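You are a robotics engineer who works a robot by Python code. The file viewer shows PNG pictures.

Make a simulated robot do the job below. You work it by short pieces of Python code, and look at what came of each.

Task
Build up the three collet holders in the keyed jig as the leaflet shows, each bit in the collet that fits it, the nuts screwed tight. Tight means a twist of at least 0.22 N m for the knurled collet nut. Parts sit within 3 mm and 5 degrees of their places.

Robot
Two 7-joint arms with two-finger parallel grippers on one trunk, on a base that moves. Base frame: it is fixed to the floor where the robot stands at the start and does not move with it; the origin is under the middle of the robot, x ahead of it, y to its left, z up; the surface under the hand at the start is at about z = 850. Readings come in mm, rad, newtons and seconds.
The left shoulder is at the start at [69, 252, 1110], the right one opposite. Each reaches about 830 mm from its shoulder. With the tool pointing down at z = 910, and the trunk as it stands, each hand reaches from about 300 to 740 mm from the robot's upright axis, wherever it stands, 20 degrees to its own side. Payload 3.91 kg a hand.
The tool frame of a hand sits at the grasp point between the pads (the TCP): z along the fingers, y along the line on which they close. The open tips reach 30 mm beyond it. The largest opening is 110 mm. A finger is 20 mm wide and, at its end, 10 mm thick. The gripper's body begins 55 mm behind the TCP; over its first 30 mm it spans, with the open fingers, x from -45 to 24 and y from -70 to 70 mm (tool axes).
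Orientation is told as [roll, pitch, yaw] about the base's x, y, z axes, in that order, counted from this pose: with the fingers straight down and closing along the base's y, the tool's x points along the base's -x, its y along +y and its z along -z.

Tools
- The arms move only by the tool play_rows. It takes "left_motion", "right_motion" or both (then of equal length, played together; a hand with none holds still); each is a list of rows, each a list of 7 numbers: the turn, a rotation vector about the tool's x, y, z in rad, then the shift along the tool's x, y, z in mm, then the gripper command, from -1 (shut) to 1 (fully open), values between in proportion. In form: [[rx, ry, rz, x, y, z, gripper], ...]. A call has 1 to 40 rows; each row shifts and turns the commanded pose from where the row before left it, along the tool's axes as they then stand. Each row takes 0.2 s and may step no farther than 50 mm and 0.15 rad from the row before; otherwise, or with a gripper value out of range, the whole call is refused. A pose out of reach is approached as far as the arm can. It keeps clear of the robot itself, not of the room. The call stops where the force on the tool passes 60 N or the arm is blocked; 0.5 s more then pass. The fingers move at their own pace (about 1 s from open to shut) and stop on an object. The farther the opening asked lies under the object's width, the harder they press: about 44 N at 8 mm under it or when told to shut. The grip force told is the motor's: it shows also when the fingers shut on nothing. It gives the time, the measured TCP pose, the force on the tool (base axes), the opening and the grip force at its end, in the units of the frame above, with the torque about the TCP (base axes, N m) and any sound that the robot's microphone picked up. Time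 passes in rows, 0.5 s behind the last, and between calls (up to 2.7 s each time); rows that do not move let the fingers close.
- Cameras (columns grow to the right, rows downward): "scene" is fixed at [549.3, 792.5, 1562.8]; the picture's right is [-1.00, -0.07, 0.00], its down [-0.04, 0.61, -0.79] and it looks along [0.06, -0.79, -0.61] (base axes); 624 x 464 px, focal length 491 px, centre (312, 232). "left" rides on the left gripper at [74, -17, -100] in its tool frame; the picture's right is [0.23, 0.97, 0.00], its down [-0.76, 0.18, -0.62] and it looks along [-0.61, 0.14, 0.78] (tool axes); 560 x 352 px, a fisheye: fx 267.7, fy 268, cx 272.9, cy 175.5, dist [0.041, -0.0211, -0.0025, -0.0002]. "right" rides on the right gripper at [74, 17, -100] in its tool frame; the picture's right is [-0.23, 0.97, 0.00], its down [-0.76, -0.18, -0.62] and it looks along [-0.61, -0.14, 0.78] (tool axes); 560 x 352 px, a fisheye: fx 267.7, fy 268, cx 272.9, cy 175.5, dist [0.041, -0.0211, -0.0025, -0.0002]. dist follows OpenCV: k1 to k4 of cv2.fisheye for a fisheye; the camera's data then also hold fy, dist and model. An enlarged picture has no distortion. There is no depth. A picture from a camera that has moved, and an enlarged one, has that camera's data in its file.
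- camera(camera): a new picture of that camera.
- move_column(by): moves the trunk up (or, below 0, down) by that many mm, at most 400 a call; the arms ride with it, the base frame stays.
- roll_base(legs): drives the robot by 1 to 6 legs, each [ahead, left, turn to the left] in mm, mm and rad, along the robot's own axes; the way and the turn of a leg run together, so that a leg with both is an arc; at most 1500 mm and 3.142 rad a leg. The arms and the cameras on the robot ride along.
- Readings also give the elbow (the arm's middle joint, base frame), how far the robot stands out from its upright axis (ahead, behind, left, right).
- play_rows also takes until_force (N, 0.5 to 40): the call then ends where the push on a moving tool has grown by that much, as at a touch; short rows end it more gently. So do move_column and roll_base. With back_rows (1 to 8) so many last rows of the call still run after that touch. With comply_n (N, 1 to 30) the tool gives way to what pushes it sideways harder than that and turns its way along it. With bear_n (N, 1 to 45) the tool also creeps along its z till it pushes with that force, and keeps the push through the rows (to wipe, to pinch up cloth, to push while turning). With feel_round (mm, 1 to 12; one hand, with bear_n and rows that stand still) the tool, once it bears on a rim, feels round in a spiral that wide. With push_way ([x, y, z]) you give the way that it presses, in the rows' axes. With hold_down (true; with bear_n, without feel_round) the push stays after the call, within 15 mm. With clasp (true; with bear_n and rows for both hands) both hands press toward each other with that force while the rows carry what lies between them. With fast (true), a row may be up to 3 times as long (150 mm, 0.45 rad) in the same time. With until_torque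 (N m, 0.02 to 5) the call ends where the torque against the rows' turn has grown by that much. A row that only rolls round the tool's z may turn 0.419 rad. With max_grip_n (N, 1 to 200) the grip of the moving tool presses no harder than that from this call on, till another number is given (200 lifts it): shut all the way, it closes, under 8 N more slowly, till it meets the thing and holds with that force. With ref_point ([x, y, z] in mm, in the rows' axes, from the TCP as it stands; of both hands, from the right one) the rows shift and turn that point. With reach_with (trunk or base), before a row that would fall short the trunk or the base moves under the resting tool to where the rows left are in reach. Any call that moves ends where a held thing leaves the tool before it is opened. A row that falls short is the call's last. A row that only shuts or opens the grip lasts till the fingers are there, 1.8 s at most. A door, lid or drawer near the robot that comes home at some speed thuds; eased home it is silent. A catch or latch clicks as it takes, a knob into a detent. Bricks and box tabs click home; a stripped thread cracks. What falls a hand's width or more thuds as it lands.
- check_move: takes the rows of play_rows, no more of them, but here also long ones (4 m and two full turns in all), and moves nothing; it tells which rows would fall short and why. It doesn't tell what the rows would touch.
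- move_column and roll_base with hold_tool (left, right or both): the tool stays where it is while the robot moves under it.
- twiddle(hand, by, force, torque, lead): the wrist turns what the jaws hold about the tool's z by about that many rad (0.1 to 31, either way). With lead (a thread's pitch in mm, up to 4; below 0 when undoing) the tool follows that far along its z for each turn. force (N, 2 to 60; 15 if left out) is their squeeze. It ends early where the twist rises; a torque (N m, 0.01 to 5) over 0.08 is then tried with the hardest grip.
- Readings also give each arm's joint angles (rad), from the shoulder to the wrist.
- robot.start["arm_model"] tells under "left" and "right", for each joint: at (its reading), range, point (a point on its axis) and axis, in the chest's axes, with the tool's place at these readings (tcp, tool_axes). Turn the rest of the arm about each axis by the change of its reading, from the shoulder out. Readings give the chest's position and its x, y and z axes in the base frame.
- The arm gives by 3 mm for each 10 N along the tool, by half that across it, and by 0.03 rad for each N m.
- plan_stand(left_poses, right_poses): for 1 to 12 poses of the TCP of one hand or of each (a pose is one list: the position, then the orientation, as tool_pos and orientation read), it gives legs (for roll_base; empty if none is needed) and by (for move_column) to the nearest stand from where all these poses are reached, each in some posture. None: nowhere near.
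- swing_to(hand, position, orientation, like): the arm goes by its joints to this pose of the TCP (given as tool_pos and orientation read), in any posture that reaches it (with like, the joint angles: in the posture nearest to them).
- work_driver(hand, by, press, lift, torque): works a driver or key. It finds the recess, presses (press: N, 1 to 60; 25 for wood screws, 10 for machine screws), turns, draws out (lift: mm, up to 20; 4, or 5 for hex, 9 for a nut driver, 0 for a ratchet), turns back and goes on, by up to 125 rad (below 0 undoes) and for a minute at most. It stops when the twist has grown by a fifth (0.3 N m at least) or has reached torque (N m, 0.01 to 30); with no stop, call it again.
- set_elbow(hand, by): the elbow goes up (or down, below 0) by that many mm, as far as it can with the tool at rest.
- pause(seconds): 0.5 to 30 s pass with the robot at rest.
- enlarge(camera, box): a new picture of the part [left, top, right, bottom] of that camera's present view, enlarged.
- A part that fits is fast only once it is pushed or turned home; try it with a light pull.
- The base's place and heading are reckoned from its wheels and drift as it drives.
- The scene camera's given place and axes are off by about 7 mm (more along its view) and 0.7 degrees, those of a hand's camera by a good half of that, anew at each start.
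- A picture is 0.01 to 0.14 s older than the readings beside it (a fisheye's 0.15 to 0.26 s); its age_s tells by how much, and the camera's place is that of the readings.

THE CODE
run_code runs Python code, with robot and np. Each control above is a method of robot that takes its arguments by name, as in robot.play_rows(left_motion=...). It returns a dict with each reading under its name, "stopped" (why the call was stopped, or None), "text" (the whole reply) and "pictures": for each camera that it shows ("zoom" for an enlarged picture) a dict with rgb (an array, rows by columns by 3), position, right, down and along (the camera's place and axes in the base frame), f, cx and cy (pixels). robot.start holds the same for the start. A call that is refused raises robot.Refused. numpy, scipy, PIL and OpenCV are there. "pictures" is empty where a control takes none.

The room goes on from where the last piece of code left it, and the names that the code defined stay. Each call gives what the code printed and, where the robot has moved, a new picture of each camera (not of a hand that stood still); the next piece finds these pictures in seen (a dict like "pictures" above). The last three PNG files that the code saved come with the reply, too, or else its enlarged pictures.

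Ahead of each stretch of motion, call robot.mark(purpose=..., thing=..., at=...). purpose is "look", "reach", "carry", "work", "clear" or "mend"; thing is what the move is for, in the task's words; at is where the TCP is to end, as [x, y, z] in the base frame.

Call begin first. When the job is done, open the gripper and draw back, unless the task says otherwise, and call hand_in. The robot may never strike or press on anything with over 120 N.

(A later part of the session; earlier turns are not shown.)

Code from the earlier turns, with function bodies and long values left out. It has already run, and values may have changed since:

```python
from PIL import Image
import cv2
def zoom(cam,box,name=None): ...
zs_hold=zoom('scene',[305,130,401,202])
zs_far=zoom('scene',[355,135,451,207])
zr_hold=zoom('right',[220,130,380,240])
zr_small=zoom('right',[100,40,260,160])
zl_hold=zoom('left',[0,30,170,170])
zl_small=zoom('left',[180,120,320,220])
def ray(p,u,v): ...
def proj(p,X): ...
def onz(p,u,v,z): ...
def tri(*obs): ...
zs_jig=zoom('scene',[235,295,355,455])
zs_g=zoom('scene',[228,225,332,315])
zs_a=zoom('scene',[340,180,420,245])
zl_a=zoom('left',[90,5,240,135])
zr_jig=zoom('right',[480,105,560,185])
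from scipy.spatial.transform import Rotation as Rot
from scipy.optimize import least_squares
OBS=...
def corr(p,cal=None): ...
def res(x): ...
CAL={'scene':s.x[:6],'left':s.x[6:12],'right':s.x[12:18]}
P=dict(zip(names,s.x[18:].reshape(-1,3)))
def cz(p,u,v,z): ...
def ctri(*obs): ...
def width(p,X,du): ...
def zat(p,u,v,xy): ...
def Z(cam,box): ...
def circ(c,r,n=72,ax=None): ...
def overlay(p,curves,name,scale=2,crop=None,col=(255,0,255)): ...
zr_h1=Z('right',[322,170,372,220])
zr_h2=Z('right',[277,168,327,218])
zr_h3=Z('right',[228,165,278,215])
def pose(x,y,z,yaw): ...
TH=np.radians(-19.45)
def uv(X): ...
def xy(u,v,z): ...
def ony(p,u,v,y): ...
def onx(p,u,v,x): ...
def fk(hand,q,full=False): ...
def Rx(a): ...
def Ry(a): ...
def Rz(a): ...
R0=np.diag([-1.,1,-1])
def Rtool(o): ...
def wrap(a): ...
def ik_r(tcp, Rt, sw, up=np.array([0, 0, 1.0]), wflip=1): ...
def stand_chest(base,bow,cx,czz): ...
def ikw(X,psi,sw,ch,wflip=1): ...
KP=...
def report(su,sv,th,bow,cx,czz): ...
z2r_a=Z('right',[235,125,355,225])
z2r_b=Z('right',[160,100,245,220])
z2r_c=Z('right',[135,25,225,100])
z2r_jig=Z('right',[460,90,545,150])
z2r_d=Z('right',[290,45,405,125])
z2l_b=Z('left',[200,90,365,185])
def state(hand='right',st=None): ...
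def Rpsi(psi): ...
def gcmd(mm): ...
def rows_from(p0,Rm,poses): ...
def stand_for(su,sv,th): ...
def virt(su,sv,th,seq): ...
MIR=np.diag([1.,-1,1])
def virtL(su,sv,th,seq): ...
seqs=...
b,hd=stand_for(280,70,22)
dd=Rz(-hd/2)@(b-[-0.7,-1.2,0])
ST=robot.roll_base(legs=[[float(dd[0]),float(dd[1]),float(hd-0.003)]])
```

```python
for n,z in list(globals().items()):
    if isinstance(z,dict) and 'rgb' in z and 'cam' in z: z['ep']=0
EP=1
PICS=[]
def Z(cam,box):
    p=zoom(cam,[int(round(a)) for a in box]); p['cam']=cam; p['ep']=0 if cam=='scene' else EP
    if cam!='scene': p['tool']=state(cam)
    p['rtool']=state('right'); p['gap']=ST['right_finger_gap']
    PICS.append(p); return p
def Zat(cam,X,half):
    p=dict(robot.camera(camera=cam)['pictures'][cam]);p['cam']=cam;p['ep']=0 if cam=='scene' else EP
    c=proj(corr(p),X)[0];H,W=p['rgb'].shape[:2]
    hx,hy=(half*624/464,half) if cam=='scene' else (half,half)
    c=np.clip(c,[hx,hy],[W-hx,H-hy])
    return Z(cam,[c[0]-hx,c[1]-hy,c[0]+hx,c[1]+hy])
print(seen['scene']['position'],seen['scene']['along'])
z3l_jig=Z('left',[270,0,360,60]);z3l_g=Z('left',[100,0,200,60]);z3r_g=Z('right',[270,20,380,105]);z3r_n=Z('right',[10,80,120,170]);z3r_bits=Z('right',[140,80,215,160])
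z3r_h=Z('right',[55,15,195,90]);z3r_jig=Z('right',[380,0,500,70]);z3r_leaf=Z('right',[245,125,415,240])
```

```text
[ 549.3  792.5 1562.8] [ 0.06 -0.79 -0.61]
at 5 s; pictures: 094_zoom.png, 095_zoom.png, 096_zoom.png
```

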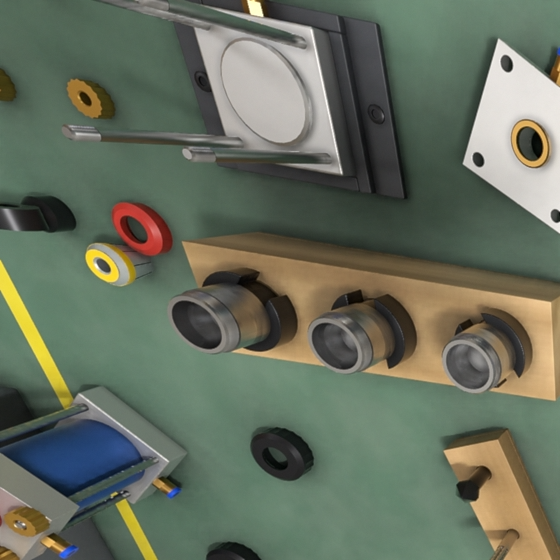

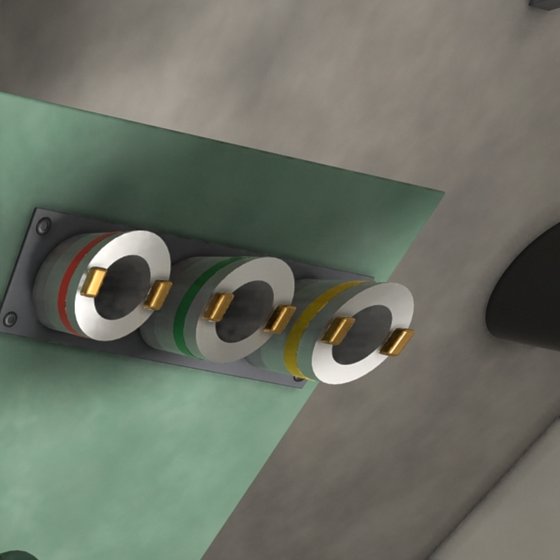

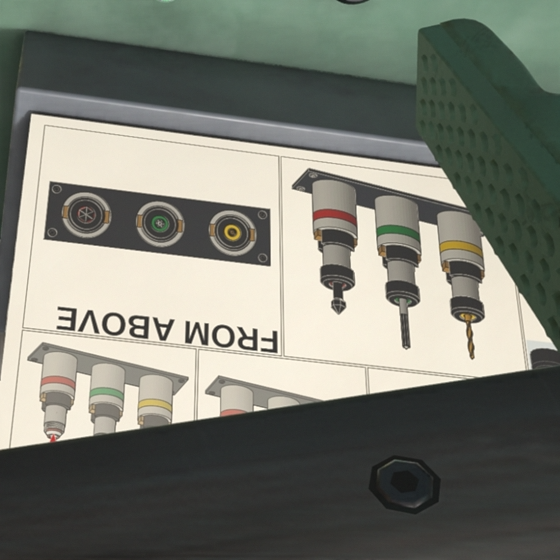

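```python
from scipy import ndimage as ndi
import time
EPT={0:np.zeros(3),1:np.zeros(3)};EPB={0:np.zeros(3),1:np.array([252.,221.3,0])}
def _axes(p):
    if '_R' not in p:
        R=np.stack([p['right'],p['down'],p['along']],1);U,_,Vt=np.linalg.svd(R);p['_R']=U@Vt
    return p['_R']
def rv2m(v):
    return cv2.Rodrigues(np.array(v,float))[0]
def corr(p,cal=None,ept=None,nz=None):
    c=(cal or CAL)[p['cam']];k=p.get('ep',0);e=(ept or EPT)[k]
    R=_axes(p);R2=R@rv2m(c[3:]);pos=p['position']+R@c[:3]
    if nz is not None: R2=rv2m(nz[3:])@R2;pos=pos+nz[:3]
    Re=Rz(e[2]);pos=Re@(pos-EPB[k])+EPB[k]+[e[0],e[1],0];R2=Re@R2
    q={a:p[a] for a in ('f','cx','cy','fy','dist','model') if a in p};q['position']=pos
    q['right'],q['down'],q['along']=R2.T
    return q
def toworld(pos,R,k=None):
    k=EP if k is None else k;e=EPT[k];Re=Rz(e[2]);return Re@(pos-EPB[k])+EPB[k]+[e[0],e[1],0],Re@R
def toodo(pos,R=np.eye(3)):
    e=EPT[EP];Re=Rz(-e[2]);return Re@(np.array(pos,float)-EPB[EP]-[e[0],e[1],0])+EPB[EP],Re@R
def wstate(hand='right'): return toworld(*state(hand))
def chan(p,ch):
    key='_g'+ch
    if key not in p:
        a=p['rgb'].astype(np.float32)
        g=a.mean(2) if ch=='g' else a.max(2)-a.min(2)
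        p[key]=ndi.gaussian_filter(g,0.9)
    return p[key]
def samp(g,pts): return ndi.map_coordinates(g,[pts[...,1],pts[...,0]],order=1,mode='nearest')
def cnorm(q,C,r,n=90,Rm=np.eye(3)):
    t=np.linspace(0,2*np.pi,n,endpoint=False);e=np.stack([np.cos(t),np.sin(t),0*t],1)@Rm.T
    a=proj(q,C+r*e);T=np.roll(a,-1,0)-np.roll(a,1,0);N=np.stack([T[:,1],-T[:,0]],1);N/=np.linalg.norm(N,axis=1)[:,None]
    if np.mean(np.sum(N*(a-a.mean(0)),1))<0:N=-N
    return a,N,t
def edges(p,C,r,pol,ch='g',S=14,thr=4.0,loc=2.5):
    q=corr(p);g=chan(p,ch);a,N,t=cnorm(q,np.array(C,float),r);H,W=g.shape
    sh=np.stack(np.meshgrid(np.arange(-S,S+1),np.arange(-S,S+1)),-1).reshape(-1,2).astype(float)
    best=None
    for k in (0.95,0.975,1,1.025,1.05):
        ak=a.mean(0)+k*(a-a.mean(0));A=ak[None]+sh[:,None]
        sc=np.clip(pol*(samp(g,A+N)-samp(g,A-N))/2,-10,12).mean(1);i=sc.argmax()
        if best is None or sc[i]>best[0]:best=(sc[i],ak+sh[i],sh[i])
    a=best[1];s=np.arange(-loc,loc+.01,0.125);A=a[:,None]+s[None,:,None]*N[:,None]
    G=pol*(samp(g,A+0.8*N[:,None])-samp(g,A-0.8*N[:,None]))/1.6;G=ndi.gaussian_filter1d(G,2,axis=1,mode='nearest')
    j=G.argmax(1);d=s[j];m=G.max(1);pts=a+d[:,None]*N
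    ok=(m>thr)&(j>0)&(j<len(s)-1)&(pts[:,0]>2)&(pts[:,0]<W-3)&(pts[:,1]>2)&(pts[:,1]<H-3)
    if ok.sum()<20: return None
    B=np.column_stack([N,np.ones(len(N)),np.cos(2*t)*0.3,np.sin(2*t)*0.3]);ok0=ok.copy()
    for tol in (1.2,0.8,0.55,0.5):
        c=np.linalg.solve(B[ok].T@B[ok]+0.3*np.eye(5),B[ok].T@d[ok]);e=d-B@c;ok=ok0&(abs(e)<tol)
        if ok.sum()<20: return None
    return dict(p=p,pts=pts[ok],n=int(ok.sum()),score=float(best[0]),shift=best[2])
def cres(q,C,r,pts):
    d=q['along']+((pts[:,0]-q['cx'])/q['f'])[:,None]*q['right']+((pts[:,1]-q['cy'])/q['f'])[:,None]*q['down']
    X=q['position']+d*((C[2]-q['position'][2])/d[:,2])[:,None]-C
    e=X/np.linalg.norm(X,axis=1)[:,None];tn=np.stack([-e[:,1],e[:,0],0*e[:,0]],1)
    a=proj(q,C+r*e);T=proj(q,C+r*e+0.01*tn)-a;T/=np.linalg.norm(T,axis=1)[:,None]
    return (pts-a)[:,0]*T[:,1]-(pts-a)[:,1]*T[:,0]
RAD=dict(Hin=12.5,Jin=16.4,Jout=28.,hole=3.4,Ctop=9.2,bush=9.0,blue=25.)
TYP=dict(Hin=(1,'g'),Jin=(1,'g'),Jout=(-1,'g'),hole=(1,'g'),Ctop=(-1,'s'),blue=(1,'g'))
EDG=[]
def addc(p,name,typ,S=14,verbose=True,**k):
    e=edges(p,P[name],RAD[typ],*TYP[typ],S=S,**k)
    if e is None or e['n']<30: 
        if verbose: print('  none',name,typ)
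        return
    e.update(name=name,typ=typ);EDG.append(e)
    if verbose: print('  ',p['cam'],name,typ,e['n'],round(e['score'],1),e['shift'],end=';')
    return e
for p in (zs_hold,zr_hold,z2r_a,z3r_h,zl_hold):
    for n in ('H1','H2','H3'): addc(p,n,'Hin')
    print()
for p,n in ((zr_h1,'H1'),(zr_h2,'H2'),(zr_h3,'H3')): addc(p,n,'Hin')
for p in (zs_jig,zr_jig,z2r_jig,z3r_jig):
    for n in ('Jr','Jg','Jy'): addc(p,n,'Jin');addc(p,n,'Jout')
    print()
for p,n in ((z2l_b,'Jr'),(z3l_jig,'Jy'),(z3l_jig,'Jg')): addc(p,n,'Jin',S=25);addc(p,n,'Jout',S=25)
print()
for p in (zs_a,z2r_d,zl_a):
    for n in ('pA','pB','pC','pD'): addc(p,n,'hole',S=6)
    print()
for n in ('pA','pB'): addc(z3r_h,n,'hole')
for p,n in ((zs_hold,'Cy'),(z2r_b,'Cy'),(z3r_h,'Cy'),(zs_far,'Cr'),(zr_small,'Cr'),(z2r_c,'Cr'),(zs_g,'Cg'),(zl_small,'Cg'),(z2l_b,'Cg'),(z3r_g,'Cg'),(z3l_g,'Cg')): addc(p,n,'Ctop')
print()
for p in (zs_g,zl_small,z2l_b,z3r_g): addc(p,'blue','blue')
def sheet(es,name='sheet.png',cell=150):
    tiles=[]
    for e in es:
        c=(e['pts'].max(0)+e['pts'].min(0))/2;h=max(12,np.ptp(e['pts'],axis=0).max()*0.75);k=cell/(2*h)
        M=np.array([[k,0,cell/2-k*c[0]],[0,k,cell/2-k*c[1]]]);im=cv2.warpAffine(e['p']['rgb'],M,(cell,cell),flags=cv2.INTER_CUBIC)
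        for x,y in (e['pts']-c)*k+cell/2: im[int(round(y))%cell,int(round(x))%cell]=(255,0,255)
        cv2.putText(im,'%s %s'%([i for i,f in enumerate(EDG) if f is e],e.get('name','')),(2,12),0,0.4,(0,255,255));tiles.append(im)
    nc=min(len(tiles),max(1,1500//cell))
    while len(tiles)%nc:tiles.append(tiles[0]*0)
    Image.fromarray(np.vstack([np.hstack(tiles[i:i+nc]) for i in range(0,len(tiles),nc)])).save(name)
sheet(EDG)
```

```text
scene H1 Hin 90 12.0 [ 0. -4.];   scene H2 Hin 90 12.0 [ 0. -3.];   scene H3 Hin 90 12.0 [ 0. -2.];
   right H1 Hin 90 12.0 [0. 2.];   right H2 Hin 90 12.0 [0. 2.];   right H3 Hin 90 12.0 [1. 2.];
   right H1 Hin 89 12.0 [2. 8.];   right H2 Hin 86 11.7 [3. 8.];   right H3 Hin 84 10.7 [3. 8.];
   right H1 Hin 90 11.8 [-5.  2.];   right H2 Hin 90 11.6 [-6.  1.];   right H3 Hin 90 12.0 [-6. -1.];
   left H1 Hin 90 12.0 [-2.  0.];   left H2 Hin 90 12.0 [-2.  0.];   left H3 Hin 90 12.0 [0. 0.];
   right H1 Hin 90 12.0 [0. 6.];   right H2 Hin 90 12.0 [1. 5.];   right H3 Hin 90 12.0 [1. 4.];   scene Jr Jin 82 11.1 [-1. -2.];   scene Jr Jout 85 11.7 [-1. -2.];   scene Jg Jin 76 11.0 [-3. -1.];   scene Jg Jout 82 11.4 [-2. -1.];   scene Jy Jin 78 10.7 [ 0. -2.];   scene Jy Jout 81 11.0 [0. 0.];
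   right Jr Jin 65 8.5 [-4.  1.];   right Jr Jout 76 9.8 [-3.  1.];   right Jg Jin 66 8.7 [-4.  2.];   right Jg Jout 80 10.5 [-3.  3.];   right Jy Jin 67 8.8 [-3.  0.];   right Jy Jout 79 10.6 [-3.  1.];
   right Jr Jin 64 9.0 [2. 5.];   right Jr Jout 77 9.2 [-1.  4.];   right Jg Jin 63 8.2 [-1.  4.];   right Jg Jout 78 9.9 [0. 4.];   right Jy Jin 68 8.9 [0. 3.];   right Jy Jout 81 10.6 [0. 3.];
   right Jr Jin 70 11.1 [-4.  4.];   right Jr Jout 81 11.1 [-5.  4.];   right Jg Jin 68 10.2 [-5.  6.];   right Jg Jout 64 9.3 [-5.  6.];   right Jy Jin 78 10.5 [-5.  4.];   right Jy Jout 80 10.4 [-6.  5.];
   left Jr Jin 76 11.5 [-3. -1.];   left Jr Jout 82 11.8 [-3. -1.];   left Jy Jin 80 11.1 [-21.   0.];   left Jy Jout 82 11.6 [-22.  -1.];   left Jg Jin 51 7.8 [-23.   0.];   left Jg Jout 41 6.0 [-21.   1.];
   scene pA hole 90 12.0 [1. 0.];   scene pB hole 90 12.0 [1. 0.];   scene pC hole 90 12.0 [0. 0.];   scene pD hole 90 12.0 [0. 1.];
   right pA hole 90 12.0 [0. 4.];   right pB hole 90 12.0 [0. 4.];   right pC hole 90 12.0 [0. 5.];   right pD hole 90 12.0 [0. 4.];
   left pA hole 90 12.0 [0. 0.];   left pB hole 90 12.0 [0. 0.];   left pC hole 90 12.0 [-1.  0.];   left pD hole 90 12.0 [-1.  0.];
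   right pA hole 90 12.0 [-4.  0.];   right pB hole 90 12.0 [-4.  0.];   scene Cy Ctop 90 12.0 [ 0. -2.];   right Cy Ctop 88 12.0 [-3.  6.];   right Cy Ctop 80 12.0 [-8. -1.];   scene Cr Ctop 90 12.0 [ 2. -1.];   right Cr Ctop 75 10.5 [-1.  0.];   right Cr Ctop 90 11.7 [2. 6.];   scene Cg Ctop 90 12.0 [-1. -1.];   left Cg Ctop 90 12.0 [-1.  1.];   left Cg Ctop 90 12.0 [ 2. -1.];   right Cg Ctop 90 12.0 [-6.  3.];   left Cg Ctop 87 11.7 [-14.  -3.];
   scene blue blue 90 12.0 [-2.  0.];   left blue blue 90 12.0 [0. 1.];   left blue blue 90 12.0 [ 2. -1.];   right blue blue 57 12.0 [-5.  3.];
at 5 s; pictures: sheet.png
```

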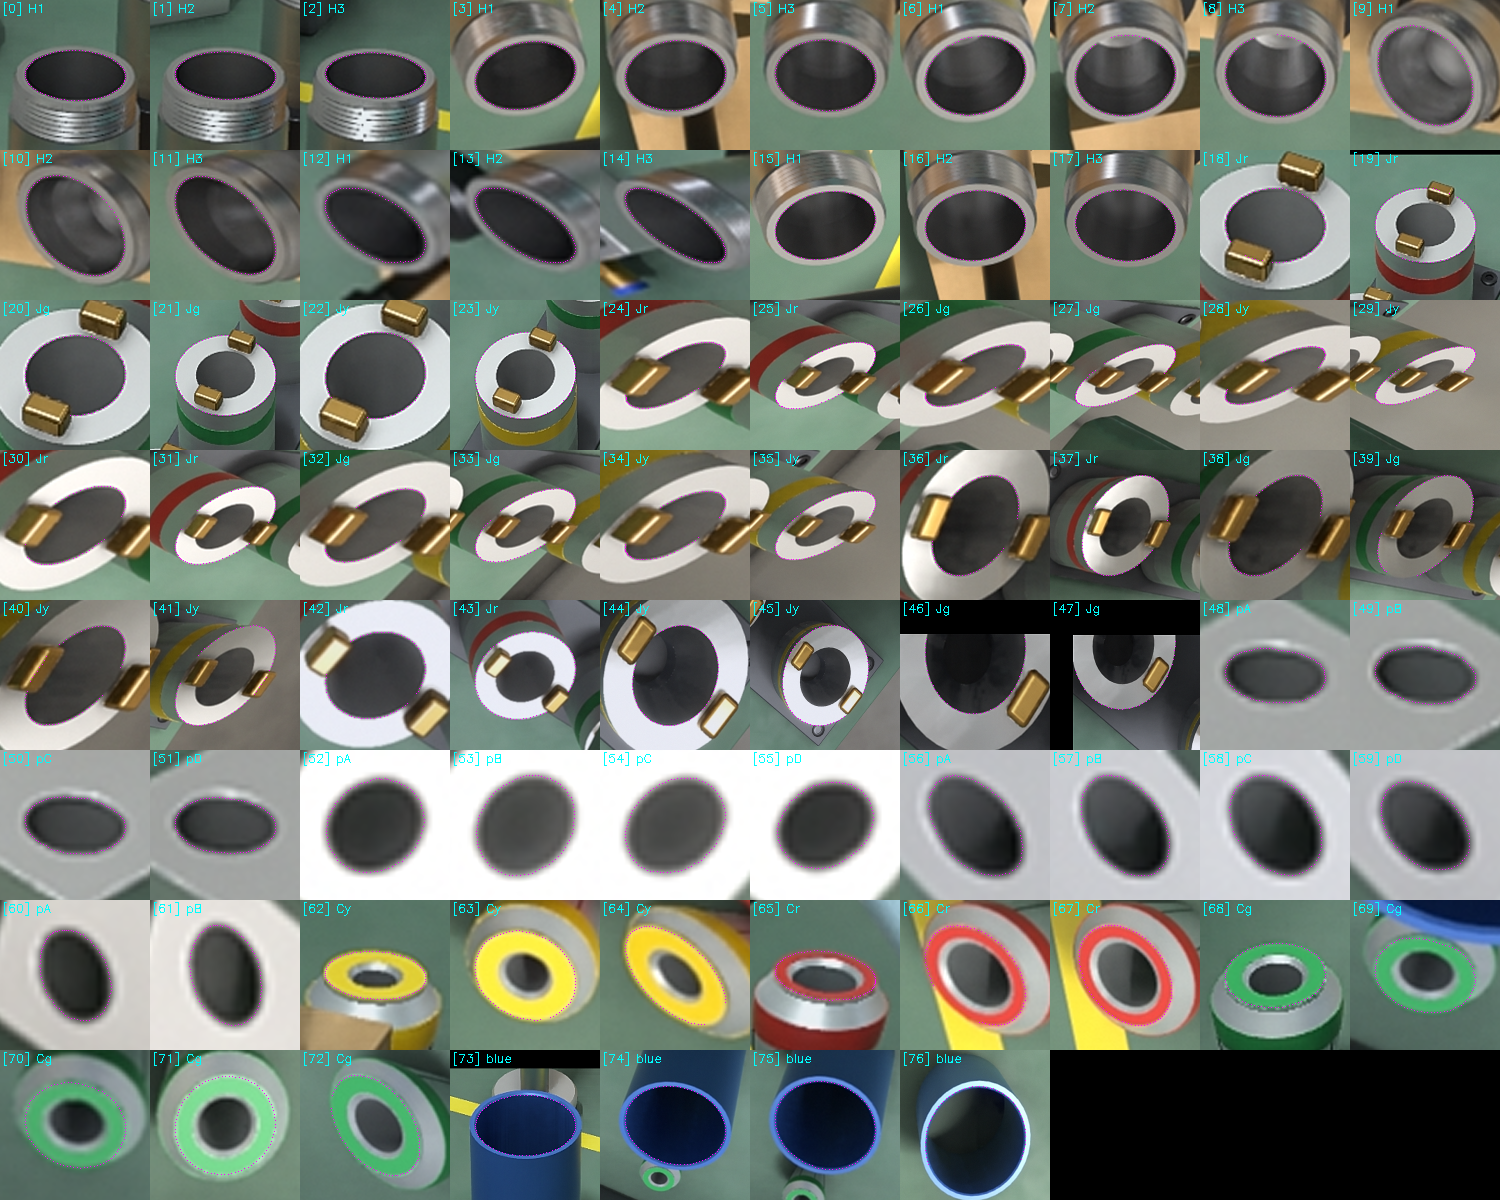

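```python
def reduce_e(e):
    q=corr(e['p']);C0=P[e['name']]
    s=least_squares(lambda x:cres(q,np.array([x[0],x[1],C0[2]]),x[2],e['pts']),[C0[0],C0[1],RAD[e['typ']]],loss='soft_l1',f_scale=0.4)
    C=np.array([s.x[0],s.x[1],C0[2]]);e['uv']=proj(q,C)[0];e['C']=C;e['r']=s.x[2];e['rpx']=s.x[2]*q['f']/((C-q['position'])@q['along'])
    return e
def shot(p): return (p['cam'],)+tuple(np.round(p['position'],1))
LOOSE={shot(z2r_a):8.,shot(z2l_b):8.,shot(z3r_h):2.,shot(z3l_g):2.}
GROUPS=[['pA','pB','pC','pD'],['Jr','Jg','Jy'],['H1','H2','H3'],['N1','N2','N3'],['Cg','Cy','Cr']]
MAN=[(n,p,u,v,1.8) for n in ('N1','N2','N3') for p,u,v in OBS[n]]
EXTRA=[]
NZ={}
def BA(verbose=True):
    global CAL,EPT
    for e in EDG:
        if 'uv' not in e: reduce_e(e)
    ob=[(e['name'],e['p'],e['uv'][0],e['uv'][1],0.35 if e['n']>60 else 0.7,e) for e in EDG]+[m+(None,) for m in MAN]
    nm=sorted({o[0] for o in ob});shs=sorted({shot(o[1]) for o in ob if o[1]['cam']!='scene'});eps=[k for k in EPT if k];tys=sorted({e['typ'] for e in EDG})
    i1=18+3*len(eps);i2=i1+3*len(nm);i3=i2+6*len(shs)
    rep={}
    for o in ob: rep.setdefault(shot(o[1]),o[1])
    allsh=list(rep);si=np.array([allsh.index(shot(o[1])) for o in ob]);ni=np.array([nm.index(o[0]) for o in ob])
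    F=np.array([o[1]['f'] for o in ob]);CC=np.array([[o[1]['cx'],o[1]['cy']] for o in ob]);UV=np.array([o[2:4] for o in ob],float);SG=np.array([o[4] for o in ob])
    ne=len(EDG);ti=np.array([tys.index(e['typ']) for e in EDG]);RP=np.array([e['rpx'] for e in EDG]);P0=np.array([P[n] for n in nm])
    def un(x):
        return {'scene':x[:6],'left':x[6:12],'right':x[12:18]},{0:np.zeros(3),**{k:x[18+3*i:21+3*i] for i,k in enumerate(eps)}},x[i1:i2].reshape(-1,3),dict(zip(shs,x[i2:i3].reshape(-1,6))),x[i3:]
    def res(x):
        cal,ept,PP,nz,rad=un(x)
        qs=[corr(rep[s],cal,ept,nz.get(s)) for s in allsh]
        pos=np.array([q['position'] for q in qs]);RR=np.array([[q['right'],q['down'],q['along']] for q in qs])
        c=np.einsum('nij,nj->ni',RR[si],PP[ni]-pos[si])
        r=[((CC+F[:,None]*c[:,:2]/c[:,2:]-0.5-UV)/SG[:,None]).ravel(),(rad[ti]*F[:ne]/c[:ne,2]-RP)/0.4]
        r+=[x[:3]/[5,5,8],x[3:6]/0.009,x[6:9]/[3,3,4],x[9:12]/0.005,x[12:15]/[3,3,4],x[15:18]/0.005,((PP-P0)/30).ravel()]
        for k in eps:r.append(ept[k]/[10,10,0.03])
        for s in shs:r.append(nz[s]/np.array([.15,.15,.15,.0007,.0007,.0007])/LOOSE.get(s,1))
        for g in GROUPS:
            zz=np.array([PP[nm.index(n),2] for n in g if n in nm])
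            if len(zz)>1:r.append((zz-zz.mean())/0.1)
        for f in EXTRA:r.append(np.atleast_1d(f(cal,dict(zip(nm,PP)))))
        return np.concatenate(r)
    x0=np.concatenate([CAL['scene'],CAL['left'],CAL['right']]+[EPT[k] for k in eps]+[P[n] for n in nm]+[NZ.get(s,np.zeros(6)) for s in shs]+[[RAD[t] for t in tys]])
    s=least_squares(res,x0,x_scale='jac',loss='soft_l1',f_scale=2.5,max_nfev=25)
    CAL,EPT,PP,nz,rad=un(s.x);P.update(dict(zip(nm,PP)));NZ.update(nz);RAD.update(dict(zip(tys,rad)))
    sd=np.sqrt(np.diag(np.linalg.inv(s.jac.T@s.jac)))
    rr=s.fun[:2*len(ob)].reshape(-1,2)*SG[:,None]
    print('cost',round(s.cost,1),len(s.fun),'rms',np.sqrt((rr[:ne]**2).mean()).round(2),'bad',[(i,ob[i][0],rr[i].round(1)) for i in range(len(ob)) if np.abs(rr[i]).max()>3*SG[i]])
    if verbose:
        for i,c in enumerate(('scene','left','right')): print(c,CAL[c][:3],np.degrees(CAL[c][3:]),'sd',sd[6*i:6*i+3],np.degrees(sd[6*i+3:6*i+6]))
        print({k:(v[:2],round(v[2],4)) for k,v in EPT.items() if k},{t:round(float(RAD[t]),2) for t in tys})
        for i,n in enumerate(nm):
            if n[0] not in 'pb':print(n,P[n],uv(P[n])[:2],sd[i1+3*i:i1+3*i+3])
        for k in shs[-12:] if verbose>1 else []:print(k,nz[k][:3],nz[k][3:]*1000)
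t=time.time();BA(2);print(time.time()-t)
```

```text
cost 32.9 371 rms 0.12 bad []
scene [ 3.88 -1.42 -7.07] [ 0.42 -0.21 -0.45] sd [3.22 2.45 3.9 ] [0.06 0.14 0.12]
left [1.68 2.28 0.05] [-0.23 -0.24  0.06] sd [2.09 2.05 2.46] [0.11 0.13 0.14]
right [-2.3  -1.34  3.64] [-0.27 -0.12  0.11] sd [2.22 2.1  2.58] [0.11 0.11 0.13]
{1: (array([0.47, 3.25]), np.float64(0.0019))} {'Ctop': 9.63, 'Hin': 12.83, 'Jin': 16.51, 'Jout': 28.0, 'blue': 25.06, 'hole': 3.66}
Cg [704.72 -21.39 882.09] [671.63 214.49] [2.39 2.33 2.79]
Cr [ 281.02 -515.76  882.09] [ 436.72 -392.75] [2.75 2.78 2.78]
Cy [ 477.34 -493.84  882.05] [ 614.54 -306.71] [2.66 2.69 2.79]
H1 [ 572.92 -222.93  985.64] [614.45 -19.44] [2.36 2.24 2.58]
H2 [ 547.03 -296.37  985.64] [614.5  -97.31] [2.41 2.3  2.58]
H3 [ 521.13 -369.8   985.65] [ 614.53 -175.17] [2.49 2.4  2.59]
Jg [605.03 276.36 924.04] [478.48 462.05] [2.39 2.51 2.66]
Jr [576.78 196.46 924.02] [478.45 377.31] [2.31 2.37 2.65]
Jy [633.46 356.43 924.02] [478.62 547.02] [2.5  2.68 2.67]
N1 [726.44 102.9  867.32] [650.72 338.92] [2.51 2.53 2.95]
N2 [ 626.5  -478.72  867.32] [ 750.15 -242.78] [2.83 2.94 2.95]
N3 [ 717.05 -598.97  867.32] [ 875.58 -326.02] [3.12 3.33 2.95]
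('left', np.float64(358.1), np.float64(14.3), np.float64(1252.7)) [ 0.01 -0.03  0.02] [-0.51  0.11 -0.09]
('left', np.float64(360.9), np.float64(15.1), np.float64(1364.9)) [-2.32 -0.43  3.6 ] [ 0.2  -2.14 -3.69]
('left', np.float64(608.7), np.float64(249.2), np.float64(1367.5)) [ 0.08  0.19 -0.22] [ 2.19 -0.61  0.33]
('right', np.float64(249.9), np.float64(-269.2), np.float64(1275.7)) [0.02 0.04 0.  ] [ 0.06 -0.23  0.02]
('right', np.float64(251.4), np.float64(-268.7), np.float64(1389.3)) [-0.13 -0.24 -0.91] [ 0.86  3.12 -0.95]
('right', np.float64(512.6), np.float64(-37.0), np.float64(1390.2)) [-0.08 -0.19  0.02] [-0.44  0.38 -0.22]
0.7006475925445557
at 5 s; pictures: none, as the robot has not moved
```

```python
import inspect
_corr0=corr
def corr(p,cal=None,ept=None,nz=None):
    q=_corr0(p,cal,ept,nz);q['cx']-=0.5;q['cy']-=0.5;return q
GAP={'left':110.,'right':110.}
def plan(hand,wps,v=45.,w=0.13,acc=14.,blend=40.,vend=None,start=None):
    """wps: list of (pos, R or None, gap or None); world frame. None = interpolated"""
    p0,Rm=start or wstate(hand)
    pts=[p0]+[np.array(a[0],float) for a in wps];L=np.concatenate([[0],np.cumsum([max(np.linalg.norm(b-a),1e-3) for a,b in zip(pts,pts[1:])])])
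    kr=[(0,Rm)]+[(L[i+1],a[1]) for i,a in enumerate(wps) if a[1] is not None]
    kg=[(0,GAP[hand])]+[(L[i+1],a[2]) for i,a in enumerate(wps) if len(a)>2 and a[2] is not None]
    PT=np.array(pts);lin=lambda s:np.array([np.interp(s,L,PT[:,k]) for k in range(3)])
    bl=np.broadcast_to(blend,len(pts))
    def pos(s):
        for i in range(1,len(pts)-1):
            b=min(bl[i],(L[i]-L[i-1])*(0.5 if i>1 else 1),(L[i+1]-L[i])*(0.5 if i<len(pts)-2 else 1))
            if abs(s-L[i])<b:
                t=(s-L[i]+b)/(2*b);return (1-t)**2*lin(L[i]-b)+2*t*(1-t)*pts[i]+t*t*lin(L[i]+b)
        return lin(s)
    def rot(s):
        for (a,Ra),(b,Rb) in zip(kr,kr[1:]):
            if s<=b: return Ra@rv2m(Rot.from_matrix(Ra.T@Rb).as_rotvec()*(s-a)/(b-a))
        return kr[-1][1]
    S=np.linspace(0,L[-1],400);PP=np.array([pos(s) for s in S]);RR=[rot(s) for s in S]
    du=np.maximum(np.linalg.norm(np.diff(PP,axis=0),axis=1),np.array([np.linalg.norm(Rot.from_matrix(a.T@b).as_rotvec()) for a,b in zip(RR,RR[1:])])*v/w)+1e-9
    U=np.concatenate([[0],np.cumsum(du)]);Um=(U[1:]+U[:-1])/2
    vel=np.minimum(v,np.minimum(np.sqrt(2*acc*Um),np.sqrt(2*(vend or acc*0.7)*(U[-1]-Um))))
    T=np.concatenate([[0],np.cumsum(du/vel)]);n=max(1,int(np.ceil(T[-1])))
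    ss=np.interp(np.linspace(0,T[-1],n+1)[1:],T,S)
    poses=[(pos(s),rot(s),float(np.interp(s,*zip(*kg)))) for s in ss]
    return rows_from(p0,Rm,poses),poses
def show(hand='right'):
    p,R=wstate(hand);e=Rot.from_matrix(R@R0.T).as_euler('xyz')
    print('t',ST['time'],'stop',ST['stopped'],'| pos',p,'uv',uv(p)[:2],'psi %.1f'%np.degrees(e[2]-TH),'tilt',np.degrees(e[:2]),'| F',ST[hand+'_wrist_force'],'T',ST[hand+'_torque'],'gap',ST[hand+'_finger_gap'],ST[hand+'_finger_force'],'\n  q',ST[hand+'_joint angles'],'elbow',uv(np.array(ST[hand+'_elbow'])).round(),'chest',ST['chest position'])
    std=set(robot.start.keys())
    for l in ST['text'].split('\n'):
        if l.split(':')[0] not in std: print('  >>',l)
def play(rows,hand='right',quiet=False,**k):
    global ST
    ST=robot.play_rows(**{hand+'_motion':rows},**k);GAP[hand]=(rows[-1][6]+1)*55
    if not quiet: show(hand)
    return ST
def go(wps,hand='right',still=0,dry=False,opts={},**k):
    rows,poses=plan(hand,wps,**k);rows+=[[0]*6+[rows[-1][6]]]*still
    c=robot.check_move(**{hand+'_motion':rows})['text']
    if dry or 'every row is in reach' not in c: print(len(rows),c);return None
    play(rows,hand,**opts);print('  err',wstate(hand)[0]-poses[-1][0],len(rows),'rows');return ST
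def mark(purpose,thing,at): robot.mark(purpose=purpose,thing=thing,at=[float(a) for a in toodo(at)[0]])
RL=Rz(np.radians(-60))@Ry(np.radians(-55))@R0;print(RL[:,2])
LP=np.array([462,570,1058.])
go([([620,480,1200],None),(LP,RL)],hand='left',dry=True)
ch=(np.array(ST['chest position']),np.array(ST['chest axes']).T)
for sw in (-30,-20,-10,0,10): print(sw,ikw(toodo(P['H1']+[0,0,100])[0],-30,sw,ch,-1))
```

```text
[ 0.41 -0.71 -0.57]
15 left hand would fall short: row 10, 11, 12, 13, 14, 15 (row 10: joint 4, 7 at its end (1 is at the shoulder); short by 27.0 mm and 0.087 rad; another posture of the arm reaches the last pose; with reach_with the robot looks for a place from which the rows are in reach)
-30 (array([ 0.25,  1.2 ,  0.36,  2.18,  1.46, -2.09,  1.41]), array([ 327.43, -340.67, 1125.36]))
-20 (array([ 0.06,  1.33,  0.46,  2.18,  1.53, -1.93,  1.42]), array([ 312.31, -354.26, 1167.52]))
-10 (array([-0.48,  1.45,  0.89,  2.18,  1.6 , -1.77,  1.42]), array([ 301.29, -361.36, 1212.47]))
0 (array([-1.89,  1.46,  2.21,  2.18,  1.67, -1.62,  1.41]), array([ 294.71, -361.77, 1258.82]))
10 (array([-2.46,  1.34,  2.68,  2.18,  1.74, -1.46,  1.39]), array([ 292.78, -355.47, 1305.17]))
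at 5 s; pictures: scene
```

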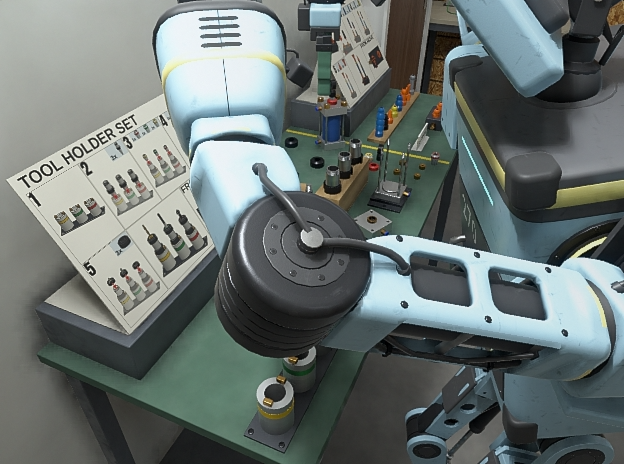

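```python
for W_,az,be in (((400,720,1170),-62,55),((400,730,1190),-60,45),((380,750,1190),-55,45),((400,730,1220),-55,35),((380,740,1220),-45,35)):
    RL=Rz(np.radians(az))@Ry(np.radians(-be))@R0;LP=np.array(W_)+190*RL[:,2]
    for via,Rv in (([600,540,1190],None),([580,560,1170],Rz(0.)@Ry(np.radians(-10))@R0),([540,600,1130],Rz(np.radians(-20))@Ry(np.radians(-15))@R0)):
        print(W_,az,be,LP,end=' ');go([(via,Rv),(LP,RL)],hand='left',dry=True,blend=120)
```

```text
(400, 720, 1170) -62 55 [ 473.07  582.58 1061.02] 15 left hand would fall short: row 9, 10, 11, 12, 13, 14, 15 (row 9: joint 7 at its end (1 is at the shoulder); short by 4.0 mm and 0.017 rad; another posture of the arm reaches the last pose; with reach_with the robot looks for a place from which the rows are in reach)
(400, 720, 1170) -62 55 [ 473.07  582.58 1061.02] 21 left hand would fall short: row 12, 13, 14, 15, 16, 17, 18, 19, 20 (row 12: joint 4 at its end (1 is at the shoulder); short by 10.0 mm and 0.087 rad; another posture of the arm reaches the last pose; with reach_with the robot looks for a place from which the rows are in reach)
(400, 720, 1170) -62 55 [ 473.07  582.58 1061.02] 20 left hand would fall short: row 11, 12, 13, 14, 15, 16, 17, 18, 19 (row 11: joint 4 at its end (1 is at the shoulder); short by 10.0 mm and 0.105 rad; another posture of the arm reaches the last pose; with reach_with the robot looks for a place from which the rows are in reach)
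(400, 730, 1190) -60 45 [ 467.18  613.65 1055.65] 15 left hand would fall short: row 10, 11, 12, 13, 14, 15 (row 10: joint 7 at its end (1 is at the shoulder); short by 42.0 mm and 0.122 rad; another posture of the arm reaches the last pose; with reach_with the robot looks for a place from which the rows are in reach)
(400, 730, 1190) -60 45 [ 467.18  613.65 1055.65] 20 left hand would fall short: row 13, 14, 15, 16, 17, 18, 19 (row 13: joint 4 at its end (1 is at the shoulder); short by 15.0 mm and 0.105 rad; another posture of the arm reaches the last pose; with reach_with the robot looks for a place from which the rows are in reach)
(400, 730, 1190) -60 45 [ 467.18  613.65 1055.65] 19 left hand would fall short: row 11, 12, 13, 14, 15, 16, 17, 18 (row 11: joint 4 at its end (1 is at the shoulder); short by 9.0 mm and 0.07 rad; another posture of the arm reaches the last pose; with reach_with the robot looks for a place from which the rows are in reach)
(380, 750, 1190) -55 45 [ 457.06  639.95 1055.65] 15 left hand would fall short: row 10, 11, 12, 13, 14, 15 (row 10: joint 7 at its end (1 is at the shoulder); short by 38.0 mm and 0.105 rad; another posture of the arm reaches the last pose; with reach_with the robot looks for a place from which the rows are in reach)
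(380, 750, 1190) -55 45 [ 457.06  639.95 1055.65] 20 left hand would fall short: row 13, 15, 16, 17, 18, 19, 20 (row 13: joint 4 at its end (1 is at the shoulder); short by 10.0 mm and 0.07 rad; another posture of the arm reaches the last pose; with reach_with the robot looks for a place from which the rows are in reach)
(380, 750, 1190) -55 45 [ 457.06  639.95 1055.65] 19 left hand would fall short: row 12, 13, 14, 15, 16, 17, 18, 19 (row 12: joint 4 at its end (1 is at the shoulder); short by 18.0 mm and 0.122 rad; another posture of the arm reaches the last pose; with reach_with the robot looks for a place from which the rows are in reach)
(400, 730, 1220) -55 35 [ 462.51  640.73 1064.36] 15 left hand would fall short: row 10, 11, 12, 13, 14, 15 (row 10: joint 7 at its end (1 is at the shoulder); short by 26.0 mm and 0.07 rad; another posture of the arm reaches the last pose; with reach_with the robot looks for a place from which the rows are in reach)
(400, 730, 1220) -55 35 [ 462.51  640.73 1064.36] 19 left hand would fall short: row 14, 15, 16, 17, 18 (row 14: joint 4, 7 at its end (1 is at the shoulder); short by 18.0 mm and 0.105 rad; another posture of the arm reaches the last pose; with reach_with the robot looks for a place from which the rows are in reach)
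(400, 730, 1220) -55 35 [ 462.51  640.73 1064.36] 18 left hand would fall short: row 13, 14, 15, 16, 17, 18 (row 13: joint 4, 7 at its end (1 is at the shoulder); short by 19.0 mm and 0.122 rad; another posture of the arm reaches the last pose; with reach_with the robot looks for a place from which the rows are in reach)
(380, 740, 1220) -45 35 [ 457.06  662.94 1064.36] 15 left hand would fall short: row 10, 11, 12, 13, 14, 15 (row 10: joint 7 at its end (1 is at the shoulder); short by 6.0 mm and 0.017 rad; another posture of the arm reaches the last pose; with reach_with the robot looks for a place from which the rows are in reach)
(380, 740, 1220) -45 35 [ 457.06  662.94 1064.36] 18 left hand would fall short: row 13, 14, 15, 16, 17, 18 (row 13: joint 4, 7 at its end (1 is at the shoulder); short by 3.0 mm and 0.017 rad; another posture of the arm reaches the last pose; with reach_with the robot looks for a place from which the rows are in reach)
(380, 740, 1220) -45 35 [ 457.06  662.94 1064.36] 17 left hand would fall short: row 12, 13, 14, 15, 16, 17 (row 12: joint 4, 7 at its end (1 is at the shoulder); short by 9.0 mm and 0.035 rad; another posture of the arm reaches the last pose; with reach_with the robot looks for a place from which the rows are in reach)
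at 5 s; pictures: scene
```

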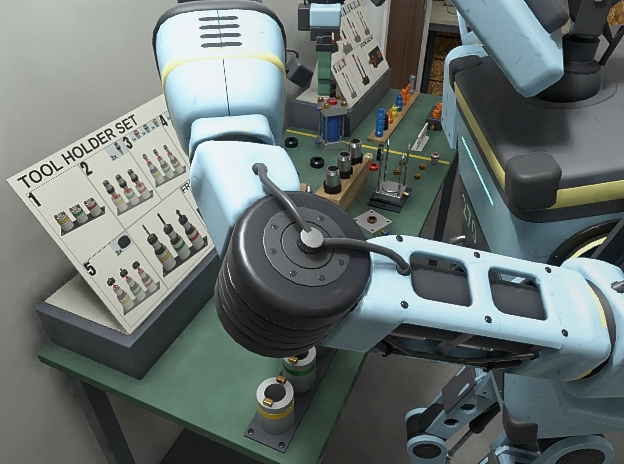

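```python
pl=dict(robot.start['pictures']['left'])
def leftcam(p,R):
    q=dict(pl);q['position']=p+R@[74,-17,-100];q['right']=R@[0.23,0.973,0];q['down']=R@[-0.762,0.18,-0.622];q['along']=R@[-0.606,0.143,0.783];return q
tg=[P[n]+[0,0,h] for n in ('Jr','Jg','Jy') for h in (0,60,120)]
out=[]
for W_ in ((400,730,1170),(420,720,1150),(400,720,1130)):
  for az in (-40,-50,-60,-70):
    for be in (45,55,65):
        for ro in (20,35,50,65):
            RL=Rz(np.radians(az))@Ry(np.radians(-be))@R0@Rz(np.radians(-ro));LP=np.array(W_)+190*RL[:,2]
            px=proj(leftcam(LP,RL),tg)
            vis=[(185<x<345 and 5<y<205) or (30<x<530 and 5<y<90) or (185<x<530 and 5<y<130) for x,y in px]
            if all(vis): out.append((np.linalg.norm(Rot.from_matrix(RL@R0.T).as_rotvec()),W_,az,be,ro,LP,RL))
out.sort(key=lambda a:a[0]);print(len(out))
k=0
for a in out[:40]:
    rows,_=plan('left',[([600,560,1180],None),(a[5],a[6])],blend=120)
    c=robot.check_move(left_motion=rows)['text']
    if 'every' in c: print(round(a[0],2),a[1:6],leftcam(a[5],a[6])['position'],len(rows));k+=1
    if k>8:break
```

```text
19
1.14 ((400, 730, 1170), -70, 65, 65, array([ 458.9 ,  568.19, 1089.7 ])) [ 355.83  634.26 1117.58] 14
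1.14 ((420, 720, 1150), -70, 65, 65, array([ 478.9 ,  558.19, 1069.7 ])) [ 375.83  624.26 1097.58] 14
at 5 s; pictures: scene
```

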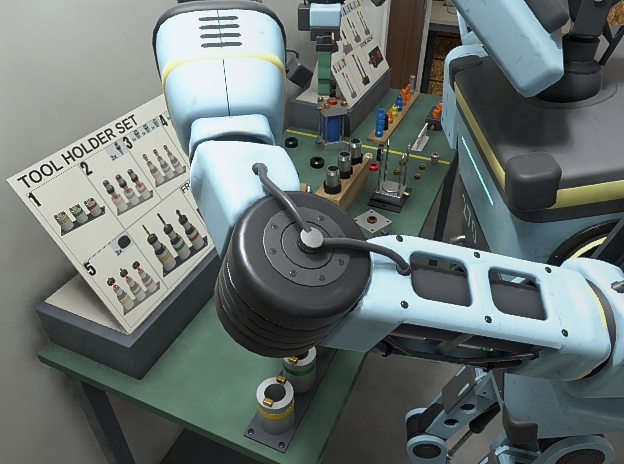

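```python
RL=Rz(np.radians(-70))@Ry(np.radians(-65))@R0@Rz(np.radians(-65));LP=np.array([459,568,1090.])
mark('clear','keyed jig',LP)
go([([600,560,1180],None),(LP,RL)],hand='left',blend=120)
mark('reach','first collet holder',P['H1'])
po,Ro=toodo(P['H1']+[0,0,105],Rpsi(-30))
ST=robot.swing_to(hand='right',position=[float(a) for a in po],orientation=[0,0,float(TH+np.radians(-30)-EPT[EP][2])],like=[1.7,1.68,-1.4,2.18,1.65,-1.66,1.41]);show()
fA=Z('right',[135,140,205,215]);fB=Z('right',[368,95,443,170])
z4=Zat('right',P['H1'],45)
```

```text
t 8.9 stop None | pos [ 460.81  566.05 1087.5 ] uv [246.03 687.19] psi 28.4 tilt [-62.74 -22.63] | F [-0.5, 0.2, 0.1] T [0.0, -0.03, 0.02] gap 109.8 0.0 
  q [2.667, 2.435, -2.199, 2.393, -0.993, 1.456, -3.007] elbow [-120.  706. 1045.] chest [257.5, 223.1, 1241.5]
  >> left joints allow a turn about the tool's z of: [0.0, -6.283]
  err [ 1.81 -1.95 -2.5 ] 14 rows
t 13.0 stop None | pos [ 573.03 -221.84 1090.5 ] uv [614.2  -18.36] psi -30.0 tilt [ 0.46 -0.06] | F [-0.4, 0.0, 0.5] T [-0.02, -0.03, -0.02] gap 109.9 0.1 
  q [1.611, 1.672, -1.25, 2.18, 1.663, -1.665, 1.415] elbow [ 400. -245. 1248.] chest [257.3, 223.0, 1241.6]
at 13 s; pictures: scene, right, left, 138_zoom.png, 139_zoom.png, 141_zoom.png
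```

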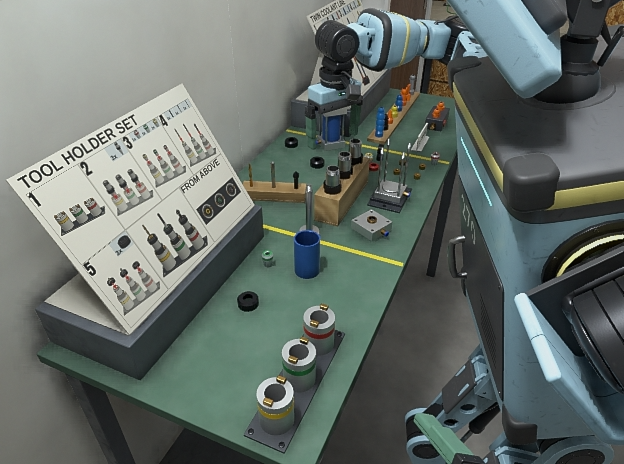

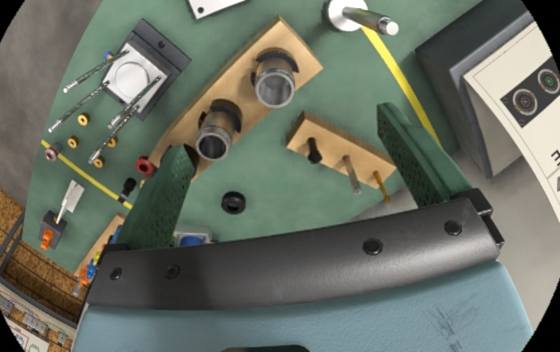

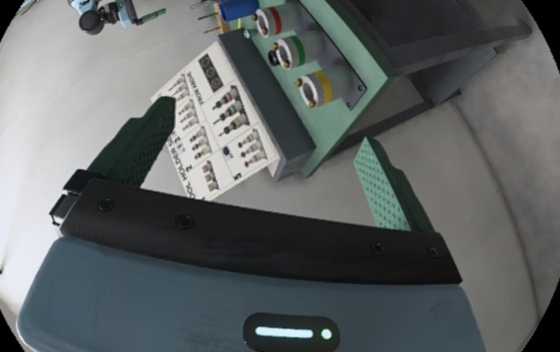

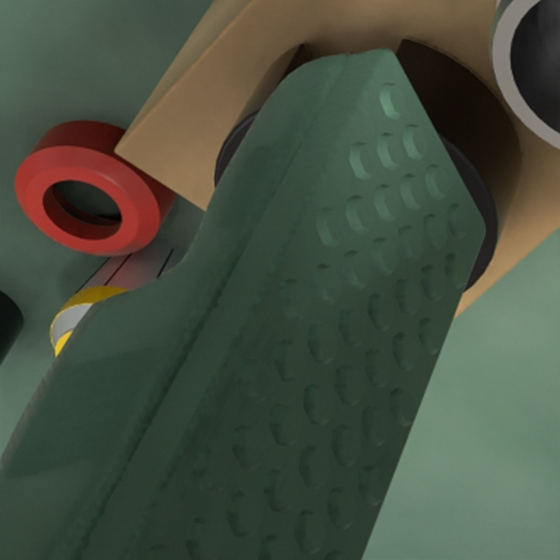

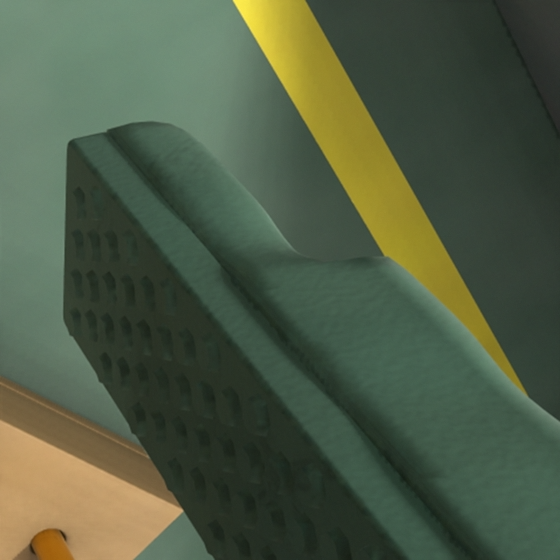

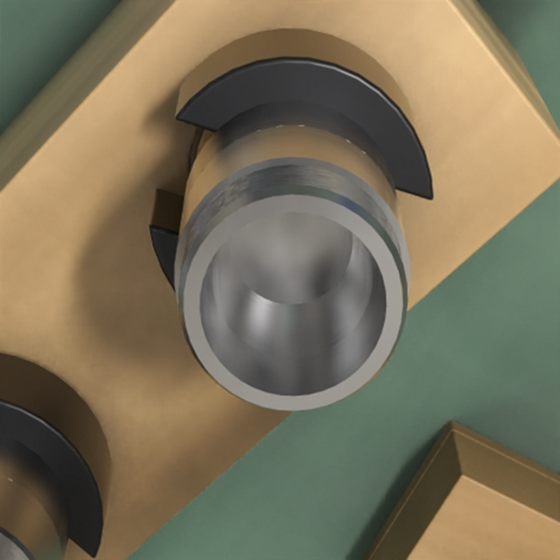

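```python
src=open('/dev/null').read()
def intool(p,cal=None):
    q=_corr0(p,cal,{p['ep']:np.zeros(3)});t,R=p['tool'];q['cx']-=.5;q['cy']-=.5
    q['position']=R.T@(q['position']-t)
    for k in ('right','down','along'):q[k]=R.T@q[k]
    return q
print(intool(fA,{'right':np.zeros(6)}))
FING=[(fA,(393,48),(10,-55,30)),(fA,(488,234),(-10,-55,30)),(fB,(68,139),(10,55,30)),(fB,(63,325),(-10,55,30))]
for p,px,X in FING:
    o,d=ray(intool(p),*px);print(X,o+d*(30-o[2])/d[2])
# BA took 0.5 off by itself; corr now does too, but BA reads cx from the picture, so it stays right
n0=len(EDG)
addc(z4,'H1','Hin',S=30)
p=Zat('right',P['H2'],40);addc(p,'H2','Hin',S=30);z4b=p
p=Zat('right',P['Cr'],30);addc(p,'Cr','Ctop',S=30)
z4bits=Z('right',[290,115,400,215]);z4n=Z('right',[200,170,270,240])
zlj=Z('left',[245,0,365,120])
for n in ('Jr','Jg','Jy'): addc(zlj,n,'Jin',S=30);addc(zlj,n,'Jout',S=30)
sheet(EDG[n0:])
zsh=Zat('scene',wstate()[0],45)
Image.fromarray(zlj['rgb']).save('a.png');Image.fromarray(zsh['rgb']).save('b.png')
```

```text
{'f': 1827.9, 'cx': 1030.9, 'cy': 264.4, 'position': array([ 73.3 ,  18.27, -98.53]), 'right': array([-0.23,  0.97,  0.  ]), 'down': array([-0.76, -0.18, -0.62]), 'along': array([-0.61, -0.14,  0.78])}
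(10, -55, 30) [  8.1  -52.22  30.  ]
(-10, -55, 30) [-11.22 -52.58  30.  ]
(10, 55, 30) [ 8.57 56.16 30.  ]
(-10, 55, 30) [-10.79  56.13  30.  ]
   right H1 Hin 72 9.2 [13.  4.];   right H2 Hin 90 11.8 [15. -1.];   right Cr Ctop 90 12.0 [14. -5.];   left Jr Jin 62 8.5 [-3.  8.];   left Jr Jout 80 10.8 [-3.  8.];   left Jg Jin 72 9.9 [-3.  8.];   left Jg Jout 76 10.4 [-4.  8.];   left Jy Jin 78 10.6 [-5.  6.];   left Jy Jout 71 8.7 [-5.  7.];
at 13 s; pictures: sheet.png, a.png, b.png
```

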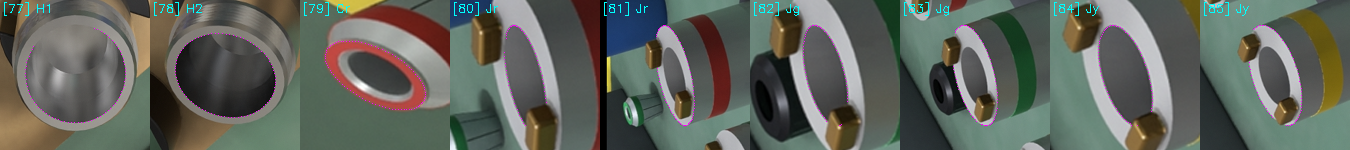

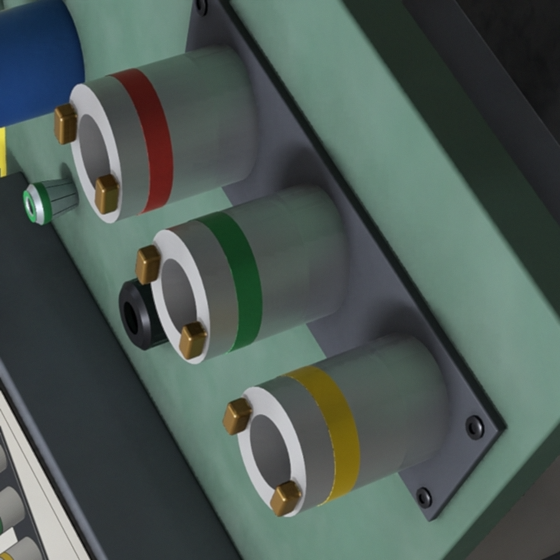

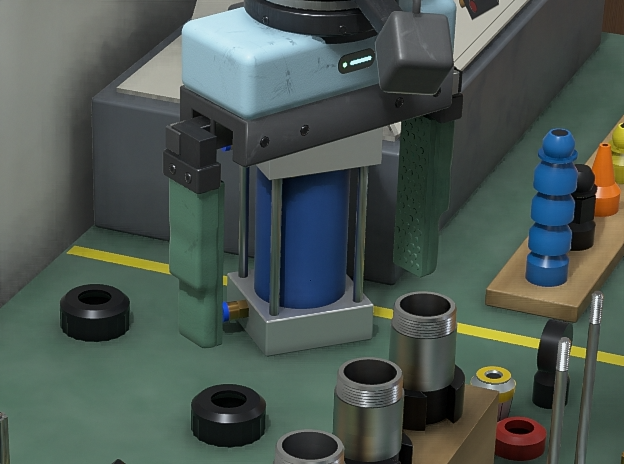

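```python
r=robot.camera(camera='right');print(r['text']);print(r.keys())
print({a:b for a,b in r['pictures']['right'].items() if a!='rgb'})
print(fA['position'],fA['along'],z4n['position'],seen['right']['position'])
print(ST['text'])
p=dict(robot.start['pictures']['right']);p.update(cam='right',ep=0,tool=state('right',robot.start));q=intool(p,{'right':np.zeros(6)});print(q['position'],*[np.round(q[k],4).tolist() for k in ('right','down','along')])
q=intool(z3r_h,{'right':np.zeros(6)});print(q['position'],*[np.round(q[k],4).tolist() for k in ('right','down','along')])
q=intool(fA,{'right':np.zeros(6)});print(q['position'],*[np.round(q[k],4).tolist() for k in ('right','down','along')])
```

```text
taken
dict_keys(['stopped', 'text', 'taken', 'pictures'])
{'position': array([ 537.4, -158.5, 1189.1]), 'right': array([0.89, 0.46, 0.01]), 'down': array([ 0.35, -0.7 ,  0.62]), 'along': array([ 0.29, -0.55, -0.78]), 'f': 267.7, 'cx': 272.9, 'cy': 175.5, 'fy': 268.0, 'dist': array([ 0.04, -0.02, -0.  , -0.  ]), 'model': 'fisheye', 'age_s': 0.181}
[ 537.4 -158.5 1189.1] [ 0.29 -0.55 -0.78] [ 537.4 -158.5 1189.1] [ 537.4 -158.5 1189.1]
time: 13.0
left_tool_pos: [460.9, 562.4, 1087.6]
left_orientation: [-1.095, -0.395, 0.155]
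left_wrist_force: [-0.3, -0.5, -0.2]
left_torque: [-0.03, 0.01, -0.03]
left_finger_gap: 109.8
left_finger_force: 0.0
left_joint angles: [2.665, 2.435, -2.199, 2.393, -0.993, 1.454, -3.007]
left_elbow: [120.3, 704.0, 1045.0]
right_tool_pos: [571.7, -225.7, 1090.5]
right_orientation: [0.008, -0.001, -0.865]
right_wrist_force: [-0.4, 0.0, 0.5]
right_torque: [-0.02, -0.03, -0.02]
right_finger_gap: 109.9
right_finger_force: 0.1
right_joint angles: [1.611, 1.672, -1.25, 2.18, 1.663, -1.665, 1.415]
right_elbow: [295.6, -364.0, 1247.6]
trunk travel left (down, up): [-490.0, 24.0]
robot x, y, heading: [252.4, 221.7, 0.034]
stands out: [363.0, 280.0, 578.0, 653.0]
chest position: [257.3, 223.0, 1241.6]
chest axes: [[0.9734, 0.0357, -0.2263], [-0.0366, 0.9993, 0.0], [0.2262, 0.0083, 0.974]]
[ 73.8   17.4  -99.98] [-0.2273, 0.9738, 0.0013] [-0.7618, -0.177, -0.6231] [-0.6066, -0.1426, 0.7821]
[ 71.87  18.17 -99.62] [-0.2261, 0.9741, 0.0009] [-0.7634, -0.1767, -0.6213] [-0.6051, -0.1412, 0.7835]
[ 73.3   18.27 -98.53] [-0.2273, 0.9738, 0.0011] [-0.7612, -0.1769, -0.6239] [-0.6074, -0.1426, 0.7815]
at 13 s; pictures: none, as the robot has not moved
```

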